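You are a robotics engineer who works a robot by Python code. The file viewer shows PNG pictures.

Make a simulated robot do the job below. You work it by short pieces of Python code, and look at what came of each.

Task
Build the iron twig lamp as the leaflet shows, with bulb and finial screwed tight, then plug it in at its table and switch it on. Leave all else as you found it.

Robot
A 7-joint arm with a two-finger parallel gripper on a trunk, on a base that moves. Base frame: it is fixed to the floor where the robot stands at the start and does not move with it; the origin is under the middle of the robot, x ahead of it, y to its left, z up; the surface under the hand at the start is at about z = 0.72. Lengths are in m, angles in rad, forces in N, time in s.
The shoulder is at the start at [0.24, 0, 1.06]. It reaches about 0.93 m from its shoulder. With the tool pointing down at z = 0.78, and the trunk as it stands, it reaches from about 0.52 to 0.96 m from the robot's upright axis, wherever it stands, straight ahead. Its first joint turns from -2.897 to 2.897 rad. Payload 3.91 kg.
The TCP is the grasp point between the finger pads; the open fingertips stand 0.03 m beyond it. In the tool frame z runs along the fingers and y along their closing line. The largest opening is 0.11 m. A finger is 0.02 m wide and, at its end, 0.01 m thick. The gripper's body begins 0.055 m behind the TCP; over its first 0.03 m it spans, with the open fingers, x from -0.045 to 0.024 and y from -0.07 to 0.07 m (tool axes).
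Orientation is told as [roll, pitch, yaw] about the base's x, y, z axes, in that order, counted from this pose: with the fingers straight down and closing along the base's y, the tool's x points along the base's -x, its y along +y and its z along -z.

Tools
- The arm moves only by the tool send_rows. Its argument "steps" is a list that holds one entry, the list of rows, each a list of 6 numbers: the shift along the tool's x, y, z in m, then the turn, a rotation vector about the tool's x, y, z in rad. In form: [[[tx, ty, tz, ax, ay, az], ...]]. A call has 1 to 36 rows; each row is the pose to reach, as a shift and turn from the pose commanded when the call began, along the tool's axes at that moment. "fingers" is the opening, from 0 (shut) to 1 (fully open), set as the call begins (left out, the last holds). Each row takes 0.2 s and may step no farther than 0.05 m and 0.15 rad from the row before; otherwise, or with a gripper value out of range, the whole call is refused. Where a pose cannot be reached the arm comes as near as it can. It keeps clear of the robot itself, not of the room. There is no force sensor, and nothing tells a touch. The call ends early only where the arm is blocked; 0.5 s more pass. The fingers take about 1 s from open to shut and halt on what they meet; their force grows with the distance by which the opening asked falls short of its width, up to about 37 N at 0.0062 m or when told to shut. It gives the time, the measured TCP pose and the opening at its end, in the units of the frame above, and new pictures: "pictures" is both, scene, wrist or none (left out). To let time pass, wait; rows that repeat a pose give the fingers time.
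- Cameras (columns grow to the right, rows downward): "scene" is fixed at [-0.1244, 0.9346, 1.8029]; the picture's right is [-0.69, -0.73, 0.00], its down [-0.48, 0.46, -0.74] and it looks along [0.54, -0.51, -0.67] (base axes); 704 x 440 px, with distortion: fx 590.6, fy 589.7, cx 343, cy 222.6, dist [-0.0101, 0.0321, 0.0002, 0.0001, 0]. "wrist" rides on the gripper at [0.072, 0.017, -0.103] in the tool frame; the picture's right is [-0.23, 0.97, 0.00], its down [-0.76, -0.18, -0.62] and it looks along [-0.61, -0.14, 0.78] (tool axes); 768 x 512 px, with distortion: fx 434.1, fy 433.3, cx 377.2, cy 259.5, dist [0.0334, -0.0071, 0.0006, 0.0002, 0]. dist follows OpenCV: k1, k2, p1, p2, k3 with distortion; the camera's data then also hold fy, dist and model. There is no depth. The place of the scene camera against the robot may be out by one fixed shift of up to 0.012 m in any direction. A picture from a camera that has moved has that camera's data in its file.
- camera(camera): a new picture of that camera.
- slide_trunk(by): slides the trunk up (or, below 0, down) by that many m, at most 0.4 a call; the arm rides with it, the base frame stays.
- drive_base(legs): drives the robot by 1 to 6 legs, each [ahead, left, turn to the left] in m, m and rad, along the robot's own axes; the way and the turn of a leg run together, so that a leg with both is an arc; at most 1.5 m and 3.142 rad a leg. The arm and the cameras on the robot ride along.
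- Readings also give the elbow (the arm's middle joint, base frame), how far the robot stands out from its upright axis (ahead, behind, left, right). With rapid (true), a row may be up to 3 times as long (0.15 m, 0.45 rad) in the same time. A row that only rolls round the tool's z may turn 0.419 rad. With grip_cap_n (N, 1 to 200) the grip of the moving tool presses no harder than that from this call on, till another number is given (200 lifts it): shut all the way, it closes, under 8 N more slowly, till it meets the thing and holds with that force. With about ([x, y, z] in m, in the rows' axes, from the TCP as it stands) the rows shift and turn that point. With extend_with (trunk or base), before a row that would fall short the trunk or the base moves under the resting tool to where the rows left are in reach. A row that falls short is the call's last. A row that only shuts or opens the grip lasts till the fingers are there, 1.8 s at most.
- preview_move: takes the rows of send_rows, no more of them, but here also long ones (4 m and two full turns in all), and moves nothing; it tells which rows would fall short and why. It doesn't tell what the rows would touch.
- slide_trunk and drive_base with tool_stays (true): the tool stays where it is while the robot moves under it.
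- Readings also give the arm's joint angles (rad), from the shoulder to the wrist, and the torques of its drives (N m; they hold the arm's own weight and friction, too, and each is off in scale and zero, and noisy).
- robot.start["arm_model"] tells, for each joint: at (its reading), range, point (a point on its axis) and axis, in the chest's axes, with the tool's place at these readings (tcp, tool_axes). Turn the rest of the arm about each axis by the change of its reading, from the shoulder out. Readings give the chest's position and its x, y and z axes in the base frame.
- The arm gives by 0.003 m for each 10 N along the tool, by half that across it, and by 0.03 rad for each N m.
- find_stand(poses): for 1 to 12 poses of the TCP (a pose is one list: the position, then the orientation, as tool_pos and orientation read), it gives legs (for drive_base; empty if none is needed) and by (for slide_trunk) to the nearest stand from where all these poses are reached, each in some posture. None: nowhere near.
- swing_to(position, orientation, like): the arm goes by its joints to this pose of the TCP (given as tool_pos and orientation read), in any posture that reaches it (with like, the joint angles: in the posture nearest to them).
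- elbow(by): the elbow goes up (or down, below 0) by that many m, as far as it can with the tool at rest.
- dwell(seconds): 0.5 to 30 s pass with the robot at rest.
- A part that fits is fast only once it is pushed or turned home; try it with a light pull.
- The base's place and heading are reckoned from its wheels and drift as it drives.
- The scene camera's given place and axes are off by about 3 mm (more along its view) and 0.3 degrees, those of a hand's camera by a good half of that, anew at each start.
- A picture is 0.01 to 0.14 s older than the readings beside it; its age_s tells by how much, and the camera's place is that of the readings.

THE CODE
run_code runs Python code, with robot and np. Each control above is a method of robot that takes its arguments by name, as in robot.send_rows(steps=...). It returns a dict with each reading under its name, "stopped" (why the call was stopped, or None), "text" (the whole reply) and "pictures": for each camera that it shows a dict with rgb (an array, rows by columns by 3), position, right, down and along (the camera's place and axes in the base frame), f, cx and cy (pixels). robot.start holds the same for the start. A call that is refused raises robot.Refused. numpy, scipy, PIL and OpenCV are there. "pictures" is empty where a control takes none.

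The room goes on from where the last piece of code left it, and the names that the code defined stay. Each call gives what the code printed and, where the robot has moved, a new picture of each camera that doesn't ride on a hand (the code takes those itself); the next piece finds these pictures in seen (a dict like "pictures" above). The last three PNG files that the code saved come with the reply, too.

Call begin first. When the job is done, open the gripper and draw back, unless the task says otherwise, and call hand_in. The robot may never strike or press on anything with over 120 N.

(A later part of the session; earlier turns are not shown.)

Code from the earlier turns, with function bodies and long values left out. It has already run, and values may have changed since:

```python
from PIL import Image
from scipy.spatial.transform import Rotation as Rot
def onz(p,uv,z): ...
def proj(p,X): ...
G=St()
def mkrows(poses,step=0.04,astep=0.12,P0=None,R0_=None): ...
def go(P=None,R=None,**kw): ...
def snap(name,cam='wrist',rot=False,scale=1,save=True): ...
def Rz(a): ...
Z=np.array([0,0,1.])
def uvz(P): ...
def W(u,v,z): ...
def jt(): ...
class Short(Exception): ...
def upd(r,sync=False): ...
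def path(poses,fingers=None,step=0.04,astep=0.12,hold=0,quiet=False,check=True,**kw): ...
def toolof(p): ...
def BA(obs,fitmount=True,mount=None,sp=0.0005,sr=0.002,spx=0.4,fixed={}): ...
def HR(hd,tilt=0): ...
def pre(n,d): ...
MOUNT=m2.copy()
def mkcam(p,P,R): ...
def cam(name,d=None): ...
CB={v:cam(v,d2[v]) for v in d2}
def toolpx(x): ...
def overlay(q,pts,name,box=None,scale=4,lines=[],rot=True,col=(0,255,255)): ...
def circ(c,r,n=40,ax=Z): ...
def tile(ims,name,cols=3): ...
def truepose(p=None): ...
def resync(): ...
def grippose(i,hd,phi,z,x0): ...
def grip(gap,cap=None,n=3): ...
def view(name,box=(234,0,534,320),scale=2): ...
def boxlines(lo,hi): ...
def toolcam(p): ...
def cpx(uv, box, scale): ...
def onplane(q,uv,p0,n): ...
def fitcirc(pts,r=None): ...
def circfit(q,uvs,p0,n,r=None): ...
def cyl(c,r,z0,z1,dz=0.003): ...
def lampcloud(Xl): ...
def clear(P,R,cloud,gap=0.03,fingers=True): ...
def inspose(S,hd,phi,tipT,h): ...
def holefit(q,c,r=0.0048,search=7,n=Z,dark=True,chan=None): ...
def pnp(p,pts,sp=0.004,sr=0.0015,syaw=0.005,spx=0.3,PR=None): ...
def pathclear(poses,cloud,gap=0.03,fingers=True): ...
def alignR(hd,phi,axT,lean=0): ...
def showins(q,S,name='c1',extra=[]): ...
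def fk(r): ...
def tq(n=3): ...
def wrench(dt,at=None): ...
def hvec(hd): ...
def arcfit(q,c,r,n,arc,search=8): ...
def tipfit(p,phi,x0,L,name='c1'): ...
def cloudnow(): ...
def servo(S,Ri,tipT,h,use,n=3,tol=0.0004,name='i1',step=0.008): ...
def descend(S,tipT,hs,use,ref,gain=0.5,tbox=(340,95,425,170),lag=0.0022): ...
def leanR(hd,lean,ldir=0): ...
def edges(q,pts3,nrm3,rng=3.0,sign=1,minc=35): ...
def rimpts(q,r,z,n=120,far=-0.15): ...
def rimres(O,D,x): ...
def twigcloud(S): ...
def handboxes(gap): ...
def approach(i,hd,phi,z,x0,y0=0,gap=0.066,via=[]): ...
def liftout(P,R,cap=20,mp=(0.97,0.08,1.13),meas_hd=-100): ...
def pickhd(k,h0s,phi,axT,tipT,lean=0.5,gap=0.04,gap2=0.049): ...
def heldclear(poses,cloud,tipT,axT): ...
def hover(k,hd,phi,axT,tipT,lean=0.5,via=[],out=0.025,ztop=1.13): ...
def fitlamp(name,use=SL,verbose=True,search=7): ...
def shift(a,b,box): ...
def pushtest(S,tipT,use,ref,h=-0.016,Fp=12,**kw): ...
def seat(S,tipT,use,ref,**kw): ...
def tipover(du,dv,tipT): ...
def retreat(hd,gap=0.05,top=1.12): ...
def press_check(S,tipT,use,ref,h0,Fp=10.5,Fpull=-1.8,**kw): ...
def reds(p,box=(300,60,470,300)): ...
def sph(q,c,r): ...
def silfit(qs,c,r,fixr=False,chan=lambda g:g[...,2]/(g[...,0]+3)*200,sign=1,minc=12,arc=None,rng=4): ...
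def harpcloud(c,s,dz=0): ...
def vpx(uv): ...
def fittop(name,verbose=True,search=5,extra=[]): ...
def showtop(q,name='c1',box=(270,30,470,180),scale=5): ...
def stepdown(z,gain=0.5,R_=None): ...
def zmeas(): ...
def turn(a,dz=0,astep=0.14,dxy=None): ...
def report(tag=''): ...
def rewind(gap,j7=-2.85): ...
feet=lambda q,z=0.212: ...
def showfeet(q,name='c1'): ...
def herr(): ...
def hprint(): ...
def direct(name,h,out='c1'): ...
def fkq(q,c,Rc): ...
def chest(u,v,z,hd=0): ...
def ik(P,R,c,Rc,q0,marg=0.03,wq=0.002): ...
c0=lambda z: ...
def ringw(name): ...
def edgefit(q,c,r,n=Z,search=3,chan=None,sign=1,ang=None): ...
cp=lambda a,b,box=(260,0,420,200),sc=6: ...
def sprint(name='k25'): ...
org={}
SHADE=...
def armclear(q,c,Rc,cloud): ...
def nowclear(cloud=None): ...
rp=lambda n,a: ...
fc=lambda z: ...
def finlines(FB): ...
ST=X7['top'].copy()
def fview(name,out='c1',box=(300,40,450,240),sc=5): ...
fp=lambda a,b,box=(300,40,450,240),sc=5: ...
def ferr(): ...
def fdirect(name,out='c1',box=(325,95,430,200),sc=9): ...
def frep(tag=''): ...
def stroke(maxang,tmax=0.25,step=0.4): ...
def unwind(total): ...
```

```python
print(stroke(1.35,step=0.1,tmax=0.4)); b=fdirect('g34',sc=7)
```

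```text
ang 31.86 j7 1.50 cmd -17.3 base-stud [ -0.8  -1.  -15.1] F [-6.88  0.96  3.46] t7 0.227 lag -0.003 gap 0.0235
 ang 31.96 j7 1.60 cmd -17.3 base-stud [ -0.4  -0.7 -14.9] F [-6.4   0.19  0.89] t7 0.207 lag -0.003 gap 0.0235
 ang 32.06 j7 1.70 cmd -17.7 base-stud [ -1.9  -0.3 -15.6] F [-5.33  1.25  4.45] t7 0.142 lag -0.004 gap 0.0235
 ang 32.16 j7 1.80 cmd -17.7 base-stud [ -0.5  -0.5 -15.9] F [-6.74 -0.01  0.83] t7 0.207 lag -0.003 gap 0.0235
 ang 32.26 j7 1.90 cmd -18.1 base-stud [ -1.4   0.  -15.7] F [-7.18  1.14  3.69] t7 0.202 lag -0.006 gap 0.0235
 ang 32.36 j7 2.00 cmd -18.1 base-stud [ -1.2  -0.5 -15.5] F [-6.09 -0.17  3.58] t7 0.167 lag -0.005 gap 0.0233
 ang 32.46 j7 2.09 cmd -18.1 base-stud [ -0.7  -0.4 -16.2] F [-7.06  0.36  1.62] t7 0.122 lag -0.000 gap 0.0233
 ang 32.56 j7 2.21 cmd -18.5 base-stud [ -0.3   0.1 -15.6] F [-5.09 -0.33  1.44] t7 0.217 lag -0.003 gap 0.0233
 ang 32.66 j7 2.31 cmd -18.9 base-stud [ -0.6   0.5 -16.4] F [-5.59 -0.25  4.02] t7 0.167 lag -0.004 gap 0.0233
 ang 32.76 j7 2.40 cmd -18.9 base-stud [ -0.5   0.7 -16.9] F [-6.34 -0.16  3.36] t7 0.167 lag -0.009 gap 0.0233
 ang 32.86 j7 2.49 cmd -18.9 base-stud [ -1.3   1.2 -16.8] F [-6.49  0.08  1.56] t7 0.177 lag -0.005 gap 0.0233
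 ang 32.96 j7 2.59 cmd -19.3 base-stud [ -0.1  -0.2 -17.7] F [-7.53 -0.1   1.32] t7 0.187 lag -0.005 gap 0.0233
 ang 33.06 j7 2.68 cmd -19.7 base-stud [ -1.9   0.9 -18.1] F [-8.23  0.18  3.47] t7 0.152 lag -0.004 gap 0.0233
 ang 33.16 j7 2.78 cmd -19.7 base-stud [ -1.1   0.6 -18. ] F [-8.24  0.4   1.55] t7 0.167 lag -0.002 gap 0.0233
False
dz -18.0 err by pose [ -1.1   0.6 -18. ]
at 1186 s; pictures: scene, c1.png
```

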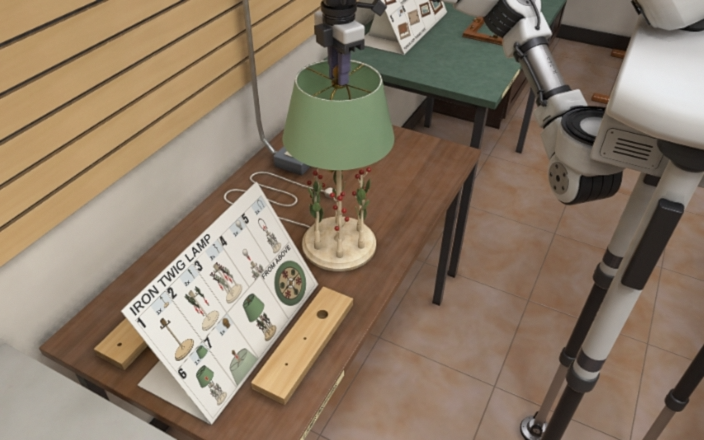

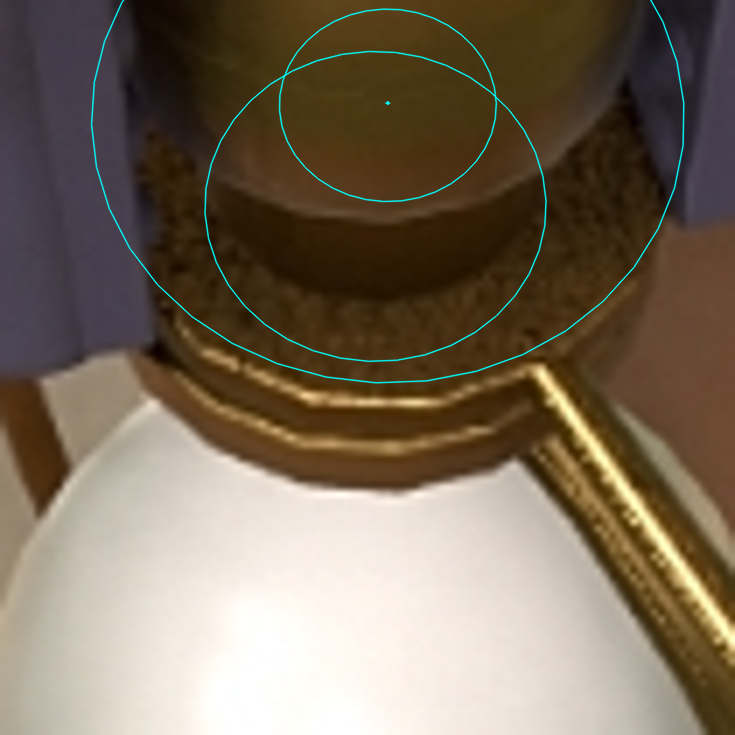

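```python
go(G.P+Z*0.002,fingers=0.036/0.11,hold=4,quiet=True); frep('open')
go(G.P+Z*0.005,step=0.002,quiet=True)
unwind(4.0); frep('rewound'); a=fdirect('g35',None,sc=7); G.t0=tq(3)
grip(0.0,cap=200,n=5); frep('grip')
for i in range(14):
    st_=0.01 if i<6 else 0.08
    turn(st_); G.ang+=st_; F,t7,e,lag=frep()
    if t7>0.6: break
b=fdirect('g36',None,sc=7); Image.fromarray(np.hstack([a,b])).save('c1.png')
```

```text
open ang 33.16 j7 2.78 cmd -18.1 base-stud [ -0.8   0.5 -17.8] F [-9.83 -0.07 -3.24] t7 -0.003 lag -0.001 gap 0.0355
rewound ang 33.16 j7 -1.12 cmd -13.1 base-stud [ -0.6  -1.  -11.1] F [2.23 0.16 1.37] t7 0.022 lag 0.002 gap 0.0355
dz -11.1 err by pose [ -0.6  -1.  -11.1]
gap asked 0.0 got 0.0234 None
grip ang 33.16 j7 -1.12 cmd -13.1 base-stud [ -0.4  -0.8 -11. ] F [0.99 0.48 0.98] t7 -0.008 lag 0.002 gap 0.0234
 ang 33.17 j7 -1.13 cmd -13.1 base-stud [ -0.3  -0.7 -11. ] F [-0.68 -0.02  0.28] t7 0.182 lag -0.004 gap 0.0234
 ang 33.18 j7 -1.13 cmd -13.1 base-stud [ -0.4  -0.7 -11. ] F [-1.87 -0.41 -0.56] t7 0.302 lag -0.013 gap 0.0234
 ang 33.19 j7 -1.12 cmd -13.1 base-stud [  0.5  -1.1 -11.6] F [-1.41  0.   -0.55] t7 0.437 lag -0.017 gap 0.0234
 ang 33.20 j7 -1.10 cmd -13.1 base-stud [  0.6  -0.5 -11.9] F [-1.04  0.1  -0.41] t7 0.382 lag -0.009 gap 0.0234
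 ang 33.21 j7 -1.09 cmd -13.1 base-stud [  0.6  -0.1 -11.5] F [-1.35 -0.16 -0.6 ] t7 0.347 lag -0.011 gap 0.0234
 ang 33.22 j7 -1.09 cmd -13.1 base-stud [  0.1   0.  -11.9] F [-0.91  0.15 -0.08] t7 0.362 lag -0.013 gap 0.0234
 ang 33.30 j7 -1.00 cmd -13.1 base-stud [  1.   -0.6 -12.6] F [-2.31  0.9  -0.46] t7 0.212 lag -0.005 gap 0.0234
 ang 33.38 j7 -0.93 cmd -13.1 base-stud [  1.2   0.3 -12.3] F [-0.91  0.08 -0.41] t7 0.247 lag -0.009 gap 0.0236
 ang 33.46 j7 -0.85 cmd -13.1 base-stud [  0.6  -0.4 -12. ] F [-1.91 -0.14 -0.64] t7 0.357 lag -0.010 gap 0.0236
 ang 33.54 j7 -0.78 cmd -13.1 base-stud [  0.9  -0.4 -12. ] F [-3.75 -0.19 -1.59] t7 0.327 lag -0.009 gap 0.0235
 ang 33.62 j7 -0.70 cmd -13.1 base-stud [  1.    0.1 -12.3] F [-3.51 -0.02 -1.65] t7 0.267 lag -0.008 gap 0.0234
 ang 33.70 j7 -0.62 cmd -13.1 base-stud [ -0.6  -1.4 -10.8] F [-2.11  0.89 -0.46] t7 0.212 lag -0.010 gap 0.0235
 ang 33.78 j7 -0.55 cmd -13.1 base-stud [ -0.2  -1.2 -11.6] F [-5.52 -0.47 -2.39] t7 0.342 lag -0.011 gap 0.0235
 ang 33.86 j7 -0.47 cmd -13.1 base-stud [ -0.3  -1.  -11.8] F [-5.61 -0.03 -2.53] t7 0.297 lag -0.010 gap 0.0232
dz -11.8 err by pose [ -0.3  -1.  -11.8]
at 1215 s; pictures: scene, c1.png
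```

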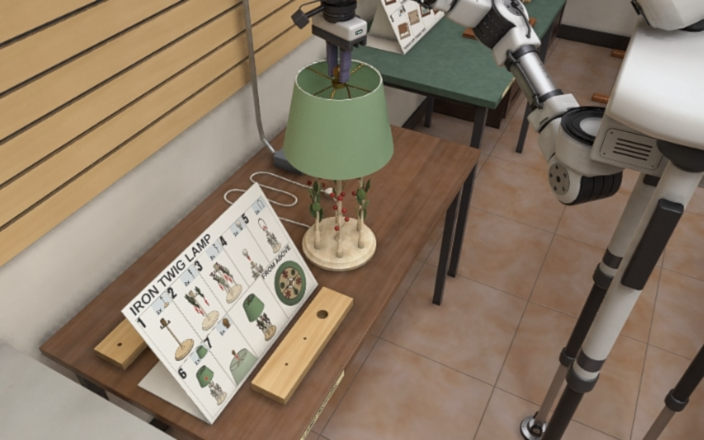

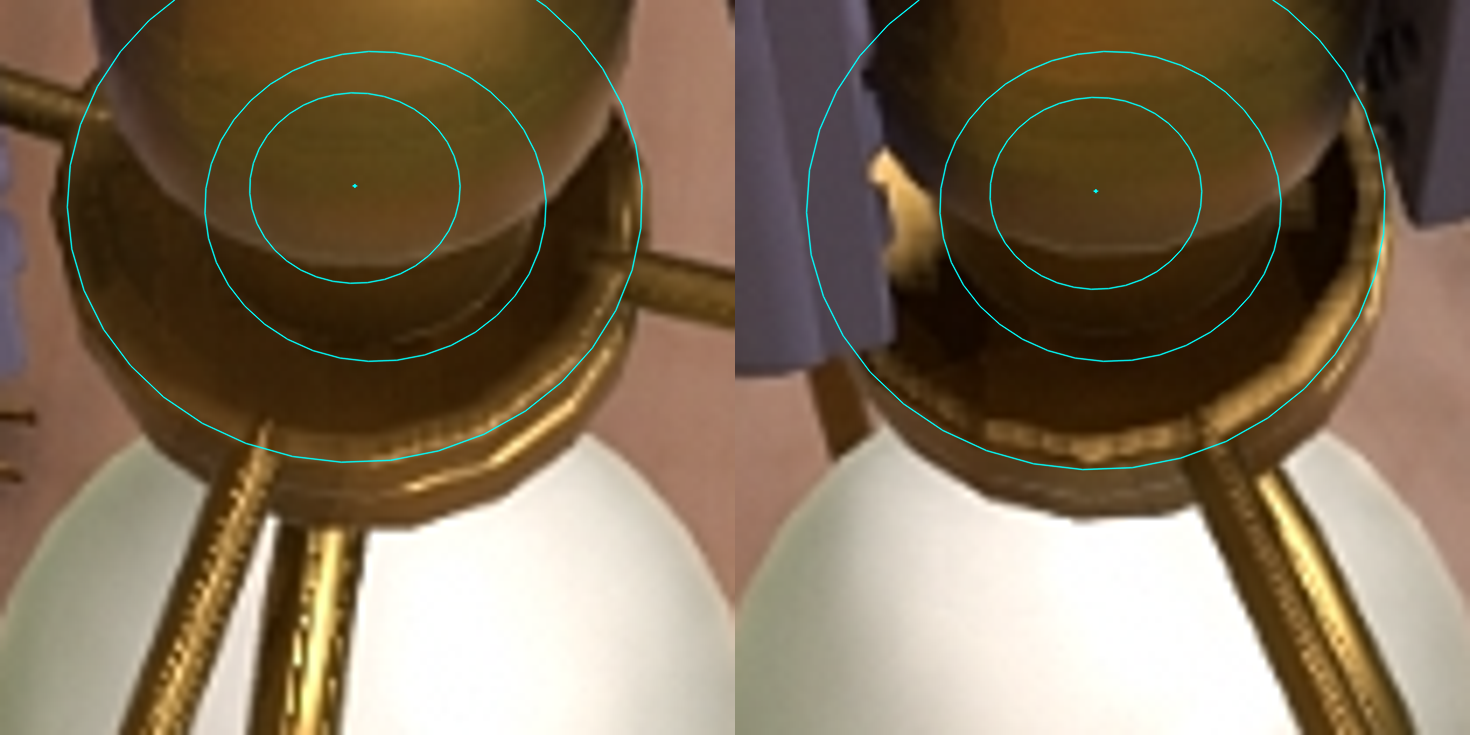

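```python
turn(-0.007); frep('relax')
for i in range(6):
    go(G.P-Z*0.001,quiet=True,hold=1); F,t7,e,lag=frep('press')
    if F[2]>10: break
go(G.P+Z*0.003,step=0.001,quiet=True,hold=1); frep()
go(G.P+Z*0.001,fingers=0.045/0.11,hold=4,quiet=True); frep('open')
go(G.P+Z*0.02,step=0.005,quiet=True)
path([(W(0.70,-0.0608,1.275),HR(-60,6)),(W(0.66,-0.0608,1.28),HR(-5,25)),(W(0.63,-0.0608,1.24),HR(0,45))],step=0.015,astep=0.1); jt()
p=snap('g37',save=False); q=cam('g37'); u=proj(q,[ST])[0].round().astype(int); print(u)
overlay(q,[],'c1',box=(u[0]-70,max(u[1]-60,0),u[0]+70,u[1]+90),scale=6); snap('g38',rot=True,scale=1.5);
```

```text
relax ang 33.86 j7 -0.47 cmd -13.1 base-stud [  0.2  -0.2 -12.2] F [-4.72  0.43 -1.96] t7 0.032 lag -0.003 gap 0.0232
press ang 33.86 j7 -0.47 cmd -14.1 base-stud [  0.   -0.  -12.4] F [-4.99  0.71  0.78] t7 0.042 lag -0.003 gap 0.0232
press ang 33.86 j7 -0.47 cmd -15.1 base-stud [ -0.   -0.9 -11.8] F [-3.54  0.57  4.26] t7 0.042 lag -0.005 gap 0.0232
press ang 33.86 j7 -0.47 cmd -16.1 base-stud [ -0.2  -0.4 -12.6] F [-3.8   0.04  6.81] t7 0.082 lag -0.005 gap 0.0232
press ang 33.86 j7 -0.47 cmd -17.1 base-stud [ -0.1  -0.2 -12.9] F [-5.29  0.58  8.71] t7 0.057 lag -0.004 gap 0.0232
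press ang 33.86 j7 -0.47 cmd -18.1 base-stud [ -1.1  -0.1 -12.3] F [-3.52 -0.33 12.33] t7 0.077 lag -0.004 gap 0.0232
 ang 33.86 j7 -0.47 cmd -15.1 base-stud [  0.8  -1.2 -12.2] F [-5.4   1.15  1.66] t7 0.007 lag -0.004 gap 0.0232
open ang 33.86 j7 -0.47 cmd -14.1 base-stud [  0.8  -1.2 -12.2] F [-3.86  0.27 -1.48] t7 0.017 lag -0.004 gap 0.0455
t=1232.5 pos [0.614  0.147  1.2419] ori [ 0.    -0.787  0.333] gap 0.0455 err mm [-1.9  1.   1.9] aerr [ 0.001 -0.002  0.004] stop None
q [ 1.14   1.824 -0.853  2.231 -1.649  1.651 -2.   ] elbow uvz [ 0.3758 -0.3728  1.2389] roll room [5.061, -0.873]
[391 187]
at 1232 s; pictures: scene, c1.png, g38.png
```

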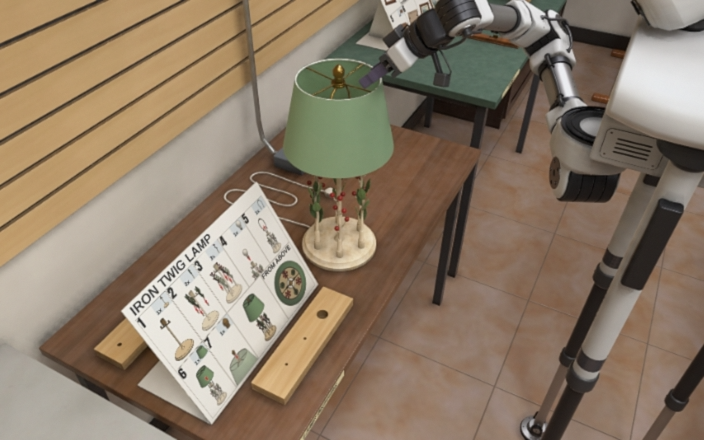

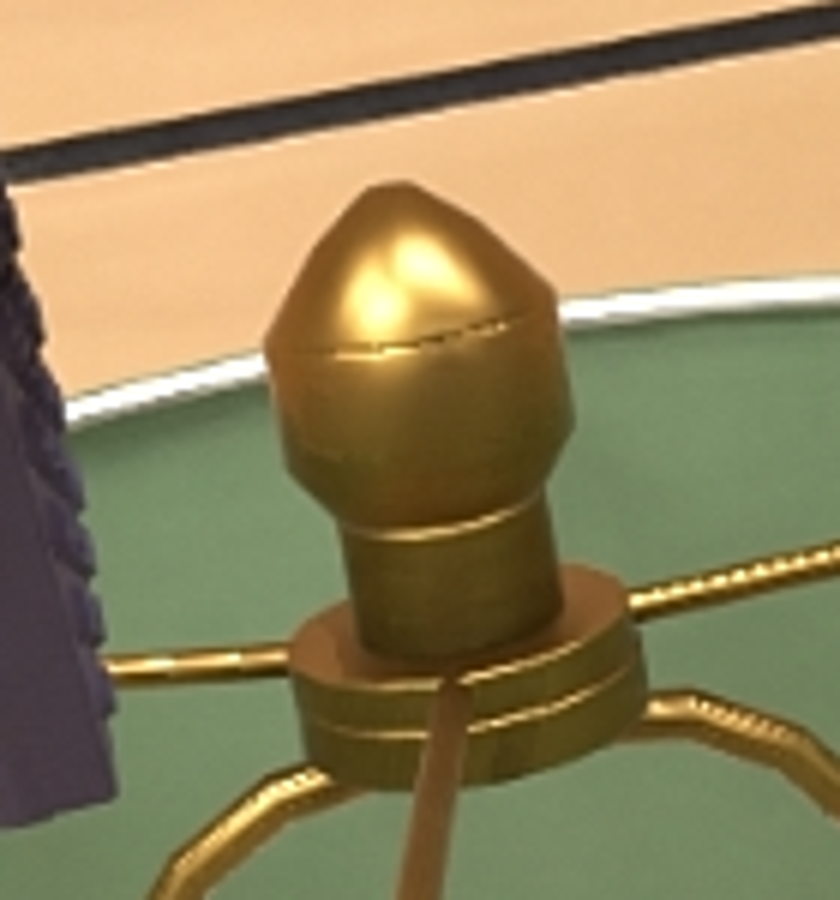

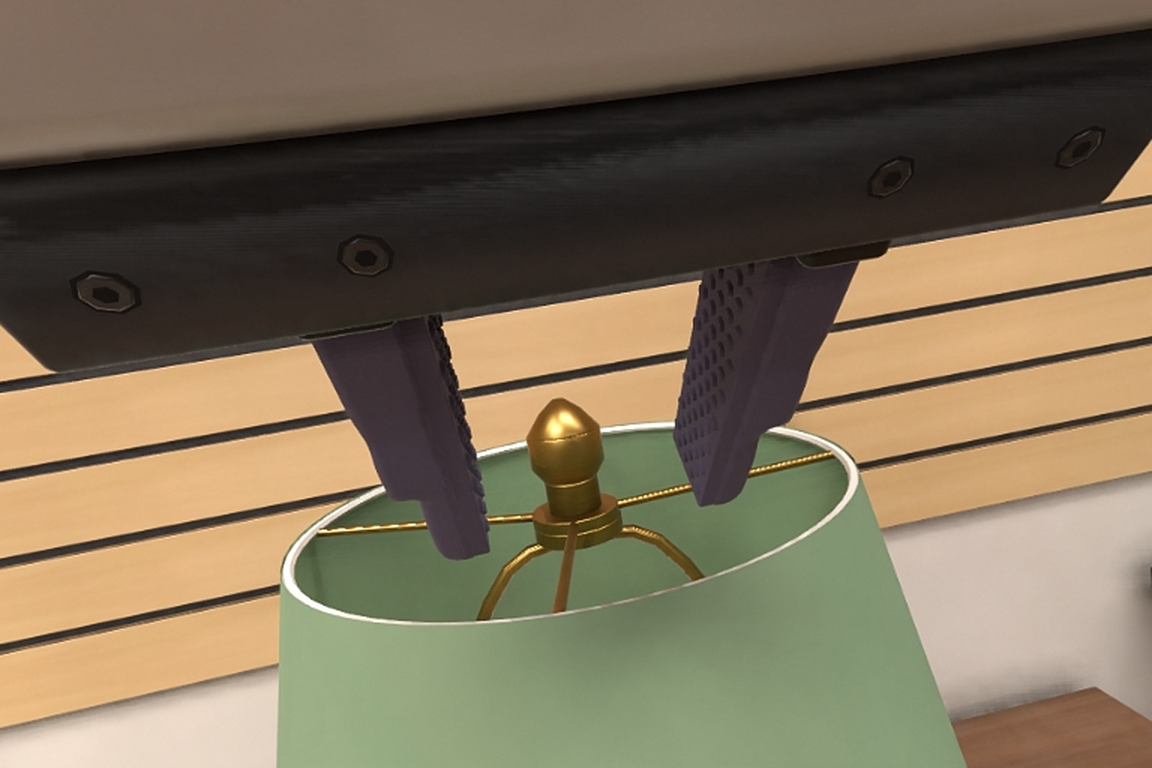

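```python
q0=np.array([1.0,1.6,-1.6,1.7,-1.6,1.3,-2.5])
for bu,bv,cz in ((0.14,-0.25,1.14),(0.14,-0.25,1.05),(0.14,-0.35,1.14),(0.14,-0.35,1.05),(0.14,-0.45,1.1),(0.10,-0.35,1.1)):
    c,Rc=chest(bu,bv,cz); s=''
    for P,R in ((W(0.86,-0.233,0.75),HR(0,-45)),(W(0.985,-0.316,0.80),HR(0,45))):
        q_,e,pts=ik(P,R,c,Rc,q0); s+=' | %s %.4f %s %.2f'%(q_.round(2),e,uvz(pts[3]).round(2),armclear(q_,c,Rc,SHADE).min())
    print(bu,bv,cz,s)
```

```text
0.14 -0.25 1.14  | [ 0.48  1.25 -1.77  0.95 -1.34  1.92 -2.61] 0.0000 [ 0.7  -0.37  1.02] 0.11 | [ 1.12  1.16 -1.76  1.79 -2.63  0.95 -2.18] 0.0000 [ 0.55 -0.53  0.99] 0.11
0.14 -0.25 1.05  | [ 0.55  1.4  -1.76  1.13 -1.19  1.98 -2.49] 0.0000 [ 0.7  -0.4   0.98] 0.13 | [ 1.12  1.33 -1.67  1.9  -2.46  1.04 -2.17] 0.0000 [ 0.56 -0.55  0.96] 0.11
0.14 -0.35 1.14  | [ 0.28  1.23 -1.7   0.87 -1.3   1.89 -2.49] 0.0001 [ 0.71 -0.41  1.01] 0.13 | [ 0.91  1.16 -1.77  1.8  -2.72  1.08 -1.98] 0.0000 [ 0.61 -0.59  0.99] 0.11
0.14 -0.35 1.05  | [ 0.36  1.36 -1.69  1.07 -1.16  1.95 -2.36] 0.0000 [ 0.72 -0.44  0.97] 0.15 | [ 0.91  1.33 -1.68  1.91 -2.54  1.17 -1.97] 0.0000 [ 0.62 -0.6   0.96] 0.11
0.14 -0.45 1.1  | [ 0.07  1.27 -1.62  0.77 -1.23  1.91 -2.38] 0.0001 [ 0.72 -0.44  0.99] 0.15 | [ 0.66  1.27 -1.73  1.79 -2.67  1.23 -1.8 ] 0.0000 [ 0.67 -0.63  0.99] 0.11
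0.1 -0.35 1.1  | [ 0.15  1.3  -1.68  0.63 -1.27  1.98 -2.61] 0.0001 [ 0.69 -0.37  1.  ] 0.11 | [ 0.83  1.26 -1.71  1.71 -2.59  1.06 -2.01] 0.0000 [ 0.6  -0.58  0.99] 0.11
at 1232 s; pictures: none, as the robot has not moved
```

```python
G.loff=np.zeros(3)
path([(W(0.63,-0.0608,1.27),HR(-10,30)),(W(0.66,-0.26,1.27),HR(-20,20))],step=0.03); jt()
r=upd(robot.drive_base(legs=[[0,-0.25,0]])); print(r['robot x, y, heading'],r['stopped']); resync(); print(uvz(G.P))
go(W(0.68,-0.42,1.0),HR(-10,10),step=0.03); print(nowclear())
r=upd(robot.drive_base(legs=[[0.165,0,0]])); print(uvz(np.r_[r['robot x, y, heading'][:2],0]),r['stopped']); resync(); print(uvz(G.P))
grip(0.06)
ps=[(W(0.83,-0.30,0.86),HR(0,0)),(W(0.815,-0.235,0.80),HR(0,5))]
print(pathclear(ps,cloudnow(),0.06)); path(ps,step=0.025,hold=2); jt(); print(nowclear())
snap('p0',rot=True,scale=2);
```

```text
t=1234.9 pos [ 0.7075 -0.0324  1.2708] ori [-0.001 -0.344 -0.016] gap 0.0455 err mm [-1.1  0.4  0.8] aerr [-0.001  0.005  0.004] stop None
q [ 1.299  1.929 -0.974  1.662 -1.393  1.868 -2.306] elbow uvz [ 0.3244 -0.3813  1.2726] roll room [1.396, -0.698]
[0.0738, -0.3193, 0.335] None
[ 0.6618 -0.505   1.2705]
t=1240.0 pos [ 0.7792 -0.1799  1.001 ] ori [-0.001 -0.174  0.154] gap 0.0455 err mm [-0.  -2.2  1. ] aerr [-0.001  0.    -0.001] stop None
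[0.395 0.211 0.492 0.201]
[ 0.1276 -0.324   0.    ] None
[ 0.8445 -0.4197  1.0008]
gap asked 0.06 got 0.0602 None
0.009607873102142277
t=1245.8 pos [0.8453 0.0414 0.7993] ori [ 0.    -0.087  0.328] gap 0.0602 err mm [-1.9  0.4 -0.7] aerr [-0.     0.    -0.001] stop None
q [ 0.829  1.396 -1.808  1.99  -1.911  1.396 -1.918] elbow uvz [ 0.6397 -0.5565  1.0652] roll room [5.236, -1.047]
[0.247 0.017 0.299 0.007]
at 1246 s; pictures: scene, p0.png
```

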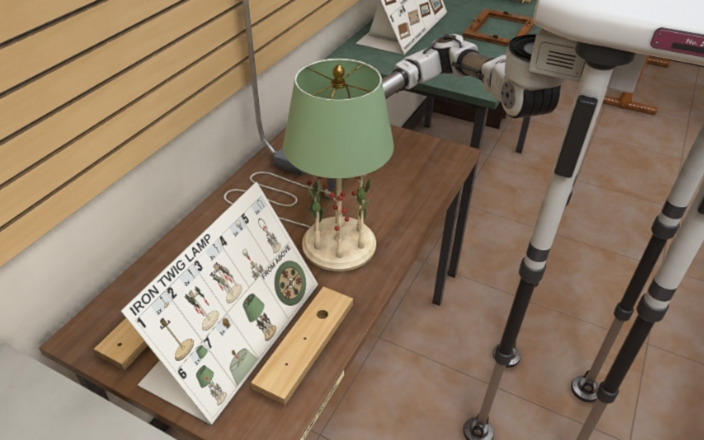

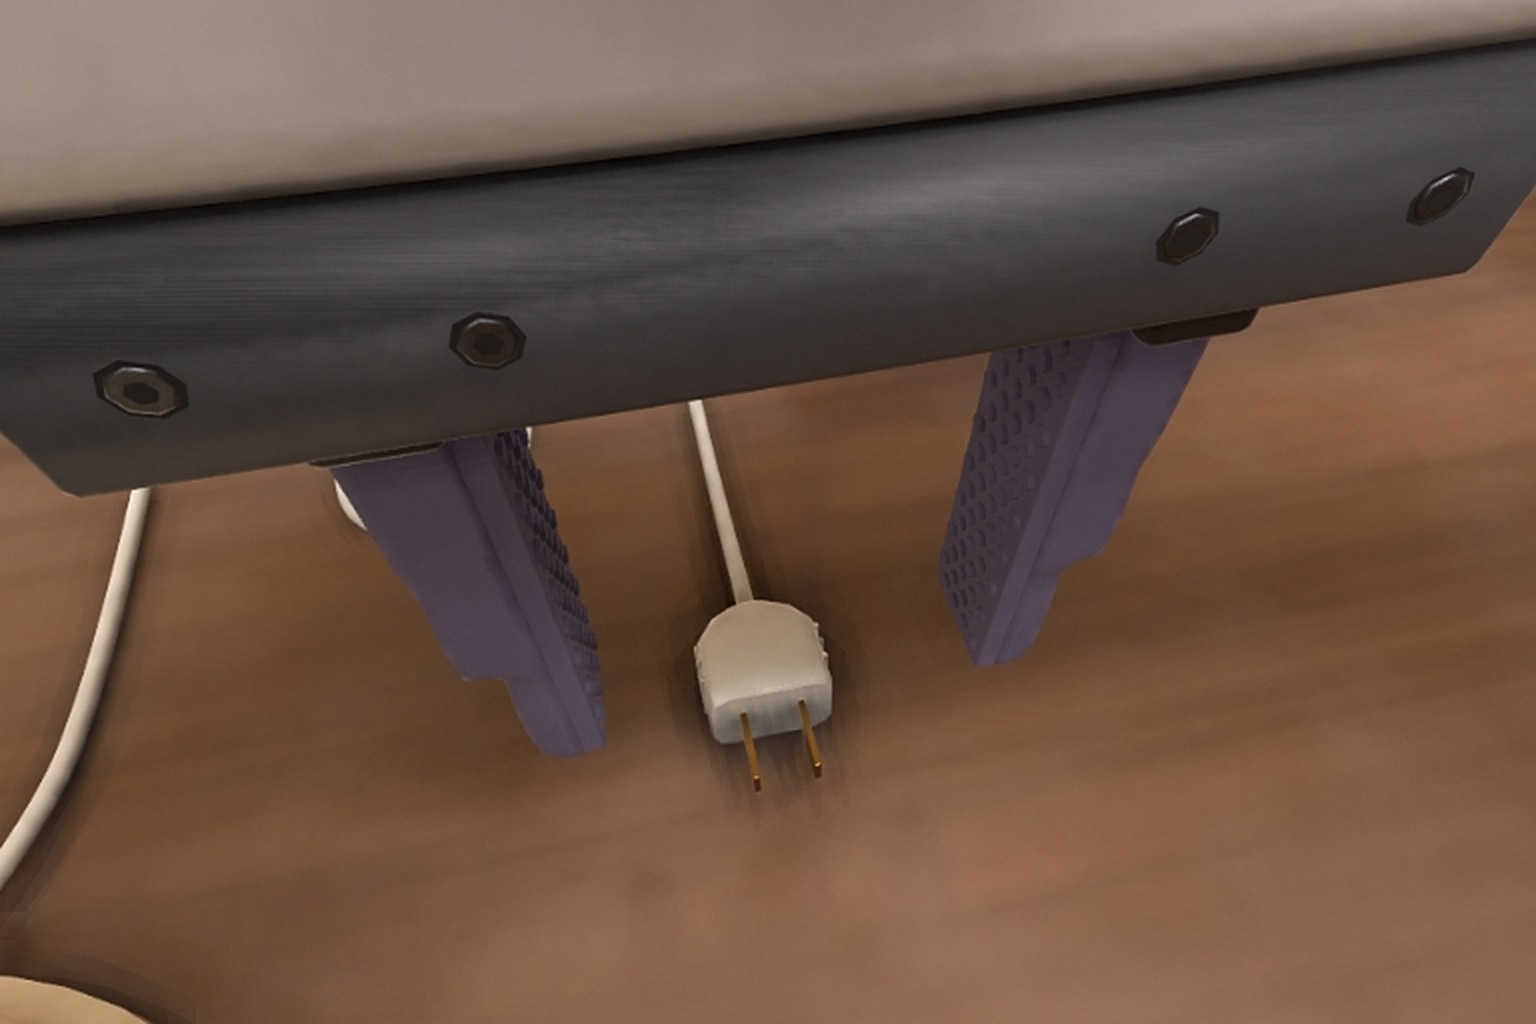

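```python
s=snap('s25','scene',save=False)
def armpath(poses,cloud):
    q=np.array(G.r['joint angles']); c=np.array(G.r['chest position']); Rc=np.array(G.r['chest axes']).T; m=[]
    for P,R in mkrows(poses,0.03,0.15):
        q,e,pts=ik(P,R,c,Rc,q,marg=0.0); m.append(armclear(q,c,Rc,cloud).min())
    return np.array(m)
def tablegap(poses,gap,z=0.72):
    out=[]
    for P,R in mkrows(poses,0.01,0.05):
        cs=[np.array([[a,b,c] for a in (lo[0],hi[0]) for b in (lo[1],hi[1]) for c in (lo[2],hi[2])]) for lo,hi in handboxes(gap)]
        out.append([((c@R.T)[:,2]+P[2]).min()-z for c in cs])
    return np.min(out,0).round(4)
def safe(poses,gap=0.06,lim=0.02,**kw):
    cl=cloudnow(); a=np.array([clear(P,R,cl,gap) for P,R in mkrows(poses,0.01,0.05)]); b=armpath(poses,cl)
    now=min(clear(G.P,G.R,cl,gap),nowclear(cl).min()); tg=tablegap(poses,gap)
    print('hand %.3f->%.3f arm %.3f->%.3f table'%(a.min(),a[-1],b.min(),b[-1]),tg)
    if min(a.min(),b.min())<min(lim,now-0.001) or tg.min()<0.001: raise Short('too close')
    return path(poses,**kw)
safe([(W(0.855,-0.245,0.795),HR(0,-15))],step=0.015,hold=2); snap('p1',save=False); print(nowclear())
s2=snap('s26','scene',save=False)
Image.fromarray(np.hstack([np.array(Image.fromarray(x['rgb']).crop((270,40,410,280)).resize((560,960),Image.BICUBIC)) for x in (G.pics['s23'],s,s2)])).save('c2.png')
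```

```text
hand 0.018->0.072 arm 0.026->0.078 table [0.1219 0.1184 0.0434 0.0434 0.1633 0.1866]
t=1247.4 pos [0.8869 0.0459 0.7958] ori [-0.002  0.261  0.33 ] gap 0.0602 err mm [-1.4  1.5  0.8] aerr [-0.002 -0.001  0.001] stop None
[0.225 0.087 0.25  0.077]
at 1247 s; pictures: scene, c2.png
```

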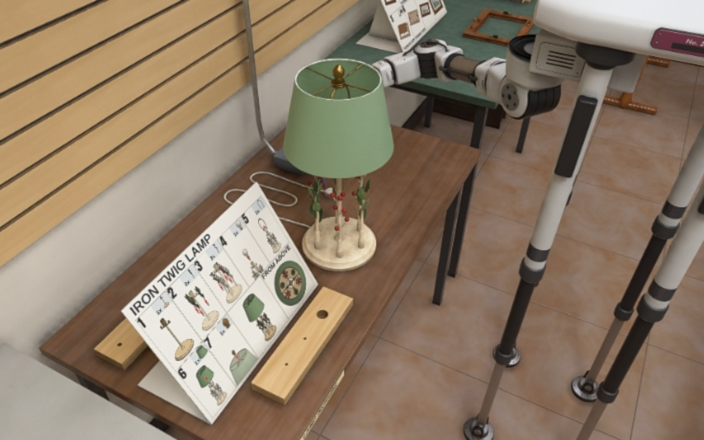

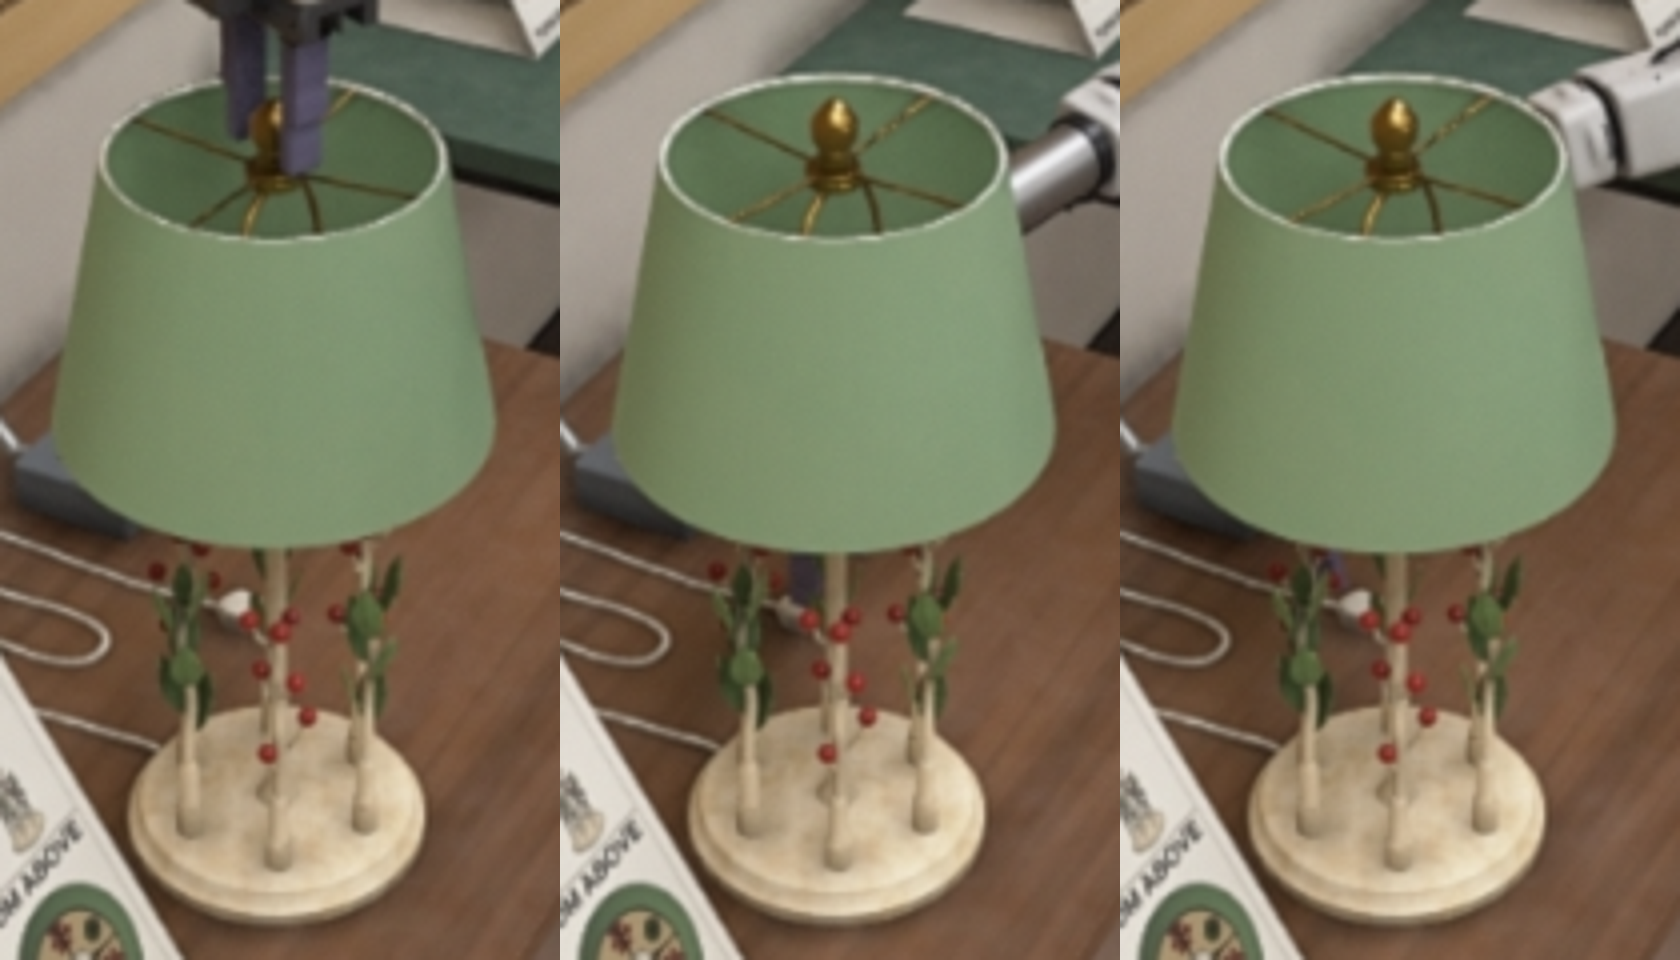

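```python
safe([(W(0.83,-0.29,0.80),HR(20,10)),(W(0.805,-0.275,0.775),HR(42,28))],step=0.015,hold=2); jt(); snap('p2',save=False)
safe([(W(0.86,-0.33,0.84),HR(20,20)),(W(0.97,-0.335,0.835),HR(35,15))],step=0.02,hold=2); jt(); snap('p3',save=False)
safe([(W(0.995,-0.316,0.83),HR(0,0))],step=0.02,hold=2); snap('p4',save=False)
safe([(W(0.99,-0.30,0.83),HR(-50,10))],step=0.02,hold=2); snap('p5',save=False)
safe([(W(0.965,-0.316,0.82),HR(0,35))],step=0.02,hold=2); snap('p6',save=False); jt()
PL=W(0.83,-0.236,0.728); SK=W(1.003,-0.316,0.768)
def crops(names,X,h,size,out):
    ims=[]
    for n in names:
        q=cam(n); u=proj(q,[X])[0].round().astype(int); org[n]=(u[0]-h,u[1]-h,u[0]+h,u[1]+h)
        ims.append(np.array(Image.fromarray(q['rgb']).crop(org[n]).resize((size,size),Image.BICUBIC))[::-1,::-1]); org[n+'_s']=size/(2*h)
    if len(ims)==4: I=np.vstack([np.hstack(ims[:2]),np.hstack(ims[2:])])
    else: I=np.hstack(ims)
    Image.fromarray(I).save(out+'.png')
rp=lambda n,a:np.array([org[n][2]-1-((a[0]+.5)/org[n+'_s']-.5),org[n][3]-1-((a[1]+.5)/org[n+'_s']-.5)])
crops(('p0','p1','p2'),PL,65,520,'c1'); crops(('p3','p4','p5','p6'),SK,45,630,'c2')
```

```text
hand 0.066->0.099 arm 0.060->0.106 table [0.0923 0.1166 0.0238 0.0238 0.0834 0.1193]
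t=1250.1 pos [ 0.8498 -0.001   0.775 ] ori [ 0.    -0.493  1.061] gap 0.0602 err mm [-0.9 -0.9  0. ] aerr [ 0.004 -0.002 -0.001] stop None
q [ 1.19   1.358 -1.976  2.162 -2.182  0.909 -2.719] elbow uvz [ 0.535  -0.6336  1.0401] roll room [6.283, -1.571]
hand 0.103->0.188 arm 0.103->0.173 table [0.0987 0.1225 0.0297 0.0296 0.091  0.1266]
t=1253.5 pos [ 1.0239 -0.0043  0.836 ] ori [-0.002 -0.262  0.931] gap 0.0602 err mm [-2.3 -0.7  1. ] aerr [-0.001 -0.002 -0.009] stop None
q [ 0.829  1.597 -1.899  1.545 -1.574  0.983 -3.012] elbow uvz [ 0.641  -0.5617  1.1483] roll room [6.109, 0.0]
hand 0.163->0.163 arm 0.174->0.180 table [0.1619 0.167  0.08   0.0799 0.1747 0.2045]
t=1255.3 pos [1.0434 0.0218 0.8315] ori [0.005 0.002 0.332] gap 0.0602 err mm [-0.3 -0.7  1.5] aerr [0.004 0.004 0.003] stop None
hand 0.140->0.140 arm 0.135->0.135 table [0.16   0.1672 0.0783 0.0787 0.1784 0.2062]
t=1257.4 pos [1.0321 0.036  0.83  ] ori [-0.001 -0.172 -0.538] gap 0.0602 err mm [-1.7  0.   0. ] aerr [0.    0.003 0.005] stop None
hand 0.087->0.094 arm 0.094->0.101 table [0.1313 0.1605 0.0697 0.0696 0.1119 0.15  ]
t=1259.9 pos [1.0149 0.0122 0.8205] ori [ 0.    -0.611  0.33 ] gap 0.0602 err mm [-0.4 -0.6  0.5] aerr [ 0.    -0.     0.001] stop None
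q [ 0.747  1.761 -2.178  1.805 -2.29   0.74  -1.614] elbow uvz [ 0.6537 -0.5393  1.1993] roll room [5.76, -1.745]
at 1260 s; pictures: scene, c1.png, c2.png
```

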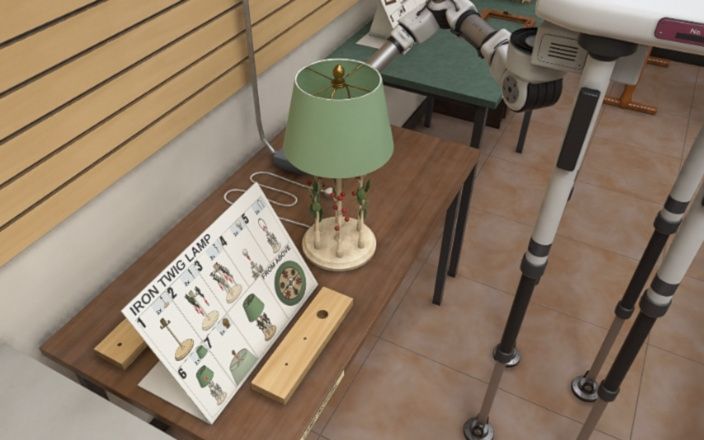

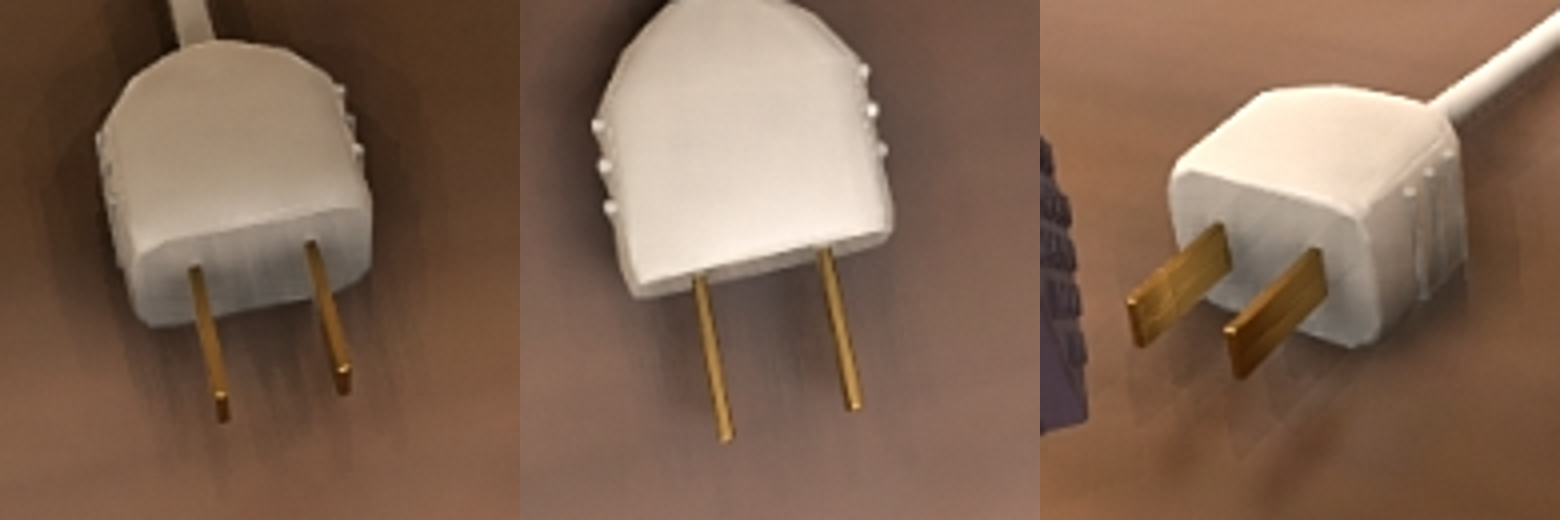

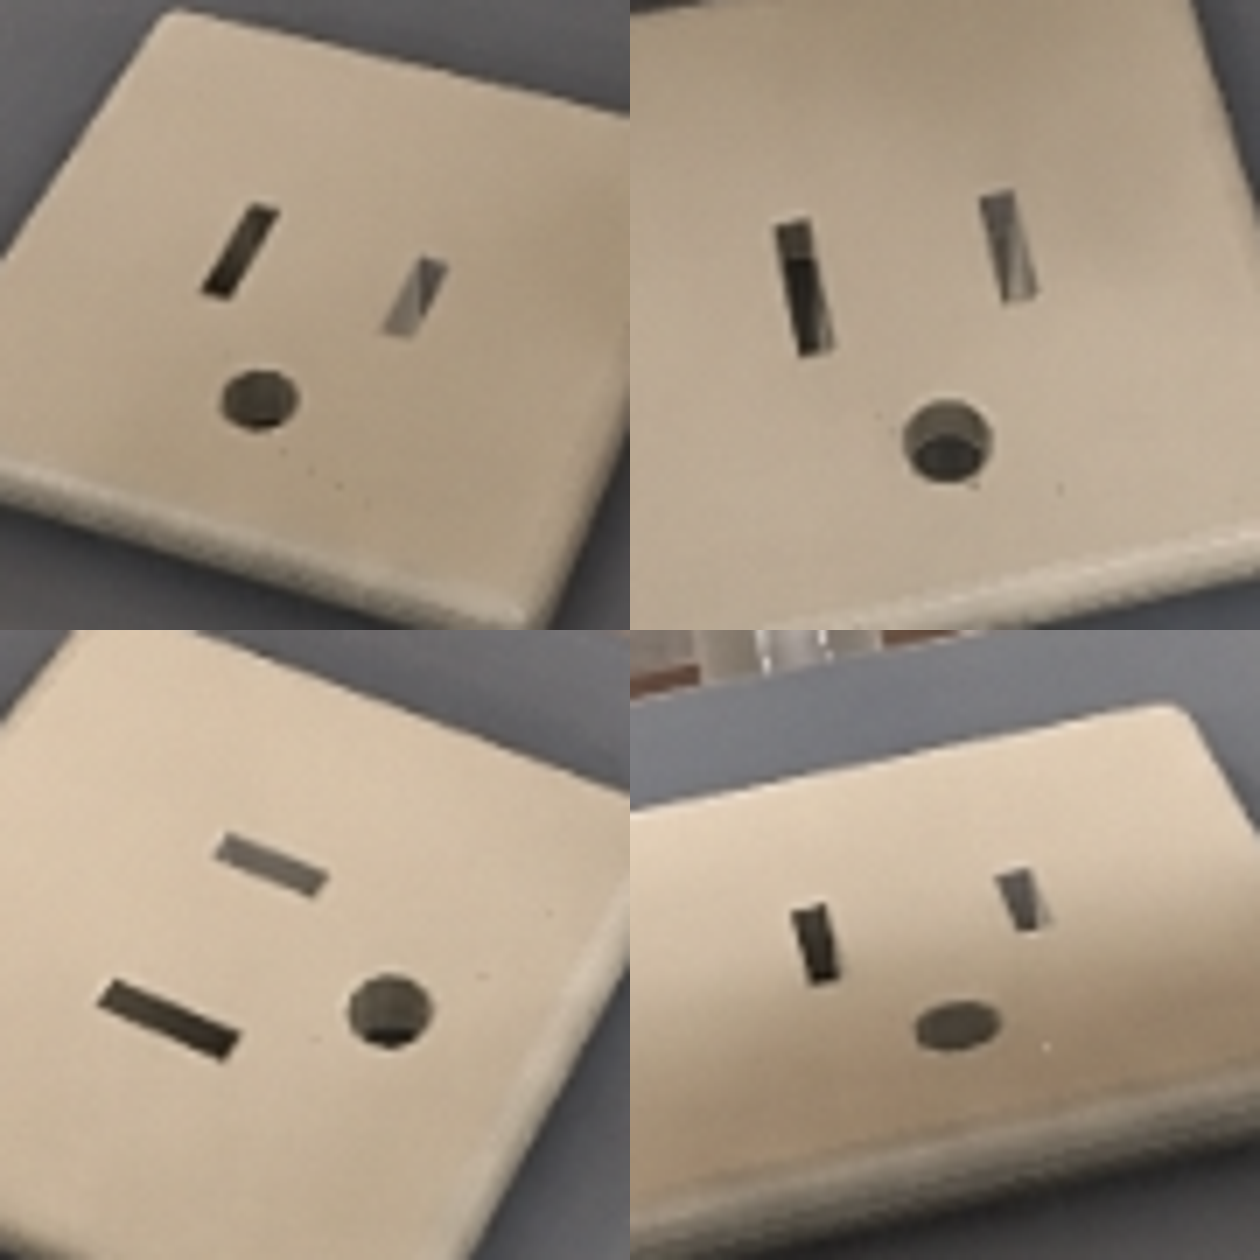

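```python
pk={'p3':dict(Lf=(266.5,205),Ln=(215,296.5),Rf=(435,259),Rn=(396.5,336.5),gh=(260,400)),
'p4':dict(Lf=(162,221),Ln=(186.5,353.5),Rf=(366.5,193),Rn=(392.5,300),gh=(317,440)),
'p5':dict(Lf=(105.5,361.5),Ln=(233.5,418),Rf=(221.5,213),Rn=(322,257),gh=(390,381)),
'p6':dict(Lf=(179,276),Ln=(196,352),Rf=(382,240),Rn=(405.5,300),gh=(327,395))}
ob={n:{k:rp(n,a) for k,a in d.items()} for n,d in pk.items()}
m,ds,XS,res=BA(ob,fitmount=False,mount=MOUNT); print({k:uvz(v).round(4) for k,v in XS.items()}); print({v:(np.abs(res[v]).max().round(2),(ds[v]*1000).round(1)) for v in res})
for v in ds: CB[v]=cam(v,ds[v])
pk={'p0':dict(Lr=(194,267),Lt=(221,396),Lb=(223,420),Rr=(310,241),Rt=(344,368),Rb=(345,392),r1=(357,150),r2=(349,120),r3=(340,91)),
'p1':dict(Lr=(178,277),Lt=(206,438),Rr=(303,249),Rt=(333,407),r1=(362,149),r2=(352,109),r3=(344,70)),
'p2':dict(Lr=(182,225),Lt=(90,302),Lb=(99,346),Rr=(278,249),Rt=(190,330),Rb=(199,378),r1=(370,191),r2=(389,172),r3=(408,154))}
ob={n:{k:rp(n,a) for k,a in d.items()} for n,d in pk.items()}
m,ds,XP,res=BA(ob,fitmount=False,mount=MOUNT); print({k:uvz(v).round(4) for k,v in XP.items()}); print({v:(np.abs(res[v]).max().round(2),(ds[v]*1000).round(1)) for v in res})
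for v in ds: CB[v]=cam(v,ds[v])
print('slot w',np.linalg.norm(onz(CB['p4'],rp('p4',(145,224)),XS['Lf'][2])-onz(CB['p4'],rp('p4',(179,218)),XS['Lf'][2])))
```

```text
{'Lf': array([ 1.0128, -0.3088,  0.766 ]), 'Ln': array([ 1.0038, -0.3086,  0.766 ]), 'Rf': array([ 1.0117, -0.3216,  0.7661]), 'Rn': array([ 1.0044, -0.3214,  0.766 ]), 'gh': array([ 0.9965, -0.315 ,  0.766 ])}
{'p3': (np.float64(0.24), array([-0. , -0. , -0. , -0.1,  0.1, -0. ])), 'p4': (np.float64(0.21), array([ 0.7, -0.1,  0.2, -0.1, -0.7, -0. ])), 'p5': (np.float64(0.14), array([-0.4, -0.3, -0. , -0.3,  0.4, -0.2])), 'p6': (np.float64(0.2), array([-0.3,  0.5, -0.2,  0.4,  0.2,  0.4]))}
{'Lb': array([ 0.814 , -0.2277,  0.7254]), 'Lr': array([ 0.829 , -0.2281,  0.7309]), 'Lt': array([ 0.814 , -0.2278,  0.7309]), 'Rb': array([ 0.8138, -0.2408,  0.7255]), 'Rr': array([ 0.8289, -0.2409,  0.7311]), 'Rt': array([ 0.8139, -0.2405,  0.731 ]), 'r1': array([ 0.8365, -0.2483,  0.7352]), 'r2': array([ 0.8405, -0.2483,  0.7352]), 'r3': array([ 0.8446, -0.2484,  0.7352])}
{'p0': (np.float64(0.31), array([ 0.1,  0.8,  0.1,  0.8, -0.1,  0.3])), 'p1': (np.float64(0.27), array([-0.6, -0.4, -0.1, -0.4,  0.6, -0. ])), 'p2': (np.float64(0.3), array([ 0.6, -0.4, -0. , -0.2, -0.3, -0.3]))}
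slot w 0.002141737529755314
at 1260 s; pictures: none, as the robot has not moved
```

```python
HP=-1.0; hp=hvec(HP); vp=np.cross(Z,hp)
PF=(XP['Lr']+XP['Rr'])/2; PF[2]=0.7281      # centre of plug's front face
Rp=HR(HP,-45)
PG=PF+hp*0.0312-vp*0.0008; PG[2]=0.7502
def pluglines(F,a,b,c):  # a: toward cord, b: left, c: thickness dir
    L=[]
    for s in (1,-1):
        o=F+b*s*0.0064; L.append([o+c*0.0028,o+c*0.0028-a*0.0151,o-c*0.0028-a*0.0151,o-c*0.0028,o+c*0.0028])
    L.append([F+b*0.0125+c*0.008,F-b*0.0125+c*0.008,F-b*0.0125-c*0.008,F+b*0.0125-c*0.008,F+b*0.0125+c*0.008]); return L
grip(0.045)
safe([(W(0.91,-0.28,0.84),HR(HP,-5)),(PG+Z*0.05,HR(HP,-35)),(PG+Z*0.02,Rp)],gap=0.045,step=0.02,astep=0.1,hold=2); jt()
p=snap('p7',save=False); Pt,Rt=truepose(p); print(uvz(Pt-G.P)*1000,Rot.from_matrix(Rt@G.R.T).as_rotvec()); q=mkcam(p,Pt,Rt)
overlay(q,[],'c1',box=(260,30,500,260),scale=4,lines=pluglines(PF,hp,vp,Z));
```

```text
gap asked 0.045 got 0.0453 None
hand 0.083->0.106 arm 0.097->0.114 table [0.0721 0.0587 0.0219 0.0219 0.1201 0.1492]
t=1265.2 pos [0.8885 0.0548 0.7699] ori [0.006 0.785 0.314] gap 0.0453 err mm [-1.7  0.  -0.3] aerr [ 0.004  0.001 -0.002] stop None
q [ 0.295  1.428 -2.098  0.902 -0.913  1.737 -2.602] elbow uvz [ 0.7176 -0.3902  1.0827] roll room [5.76, -0.349]
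[-1.2469 -0.8603  0.6645] [ 0.0042  0.0004 -0.0025]
at 1265 s; pictures: scene, c1.png
```

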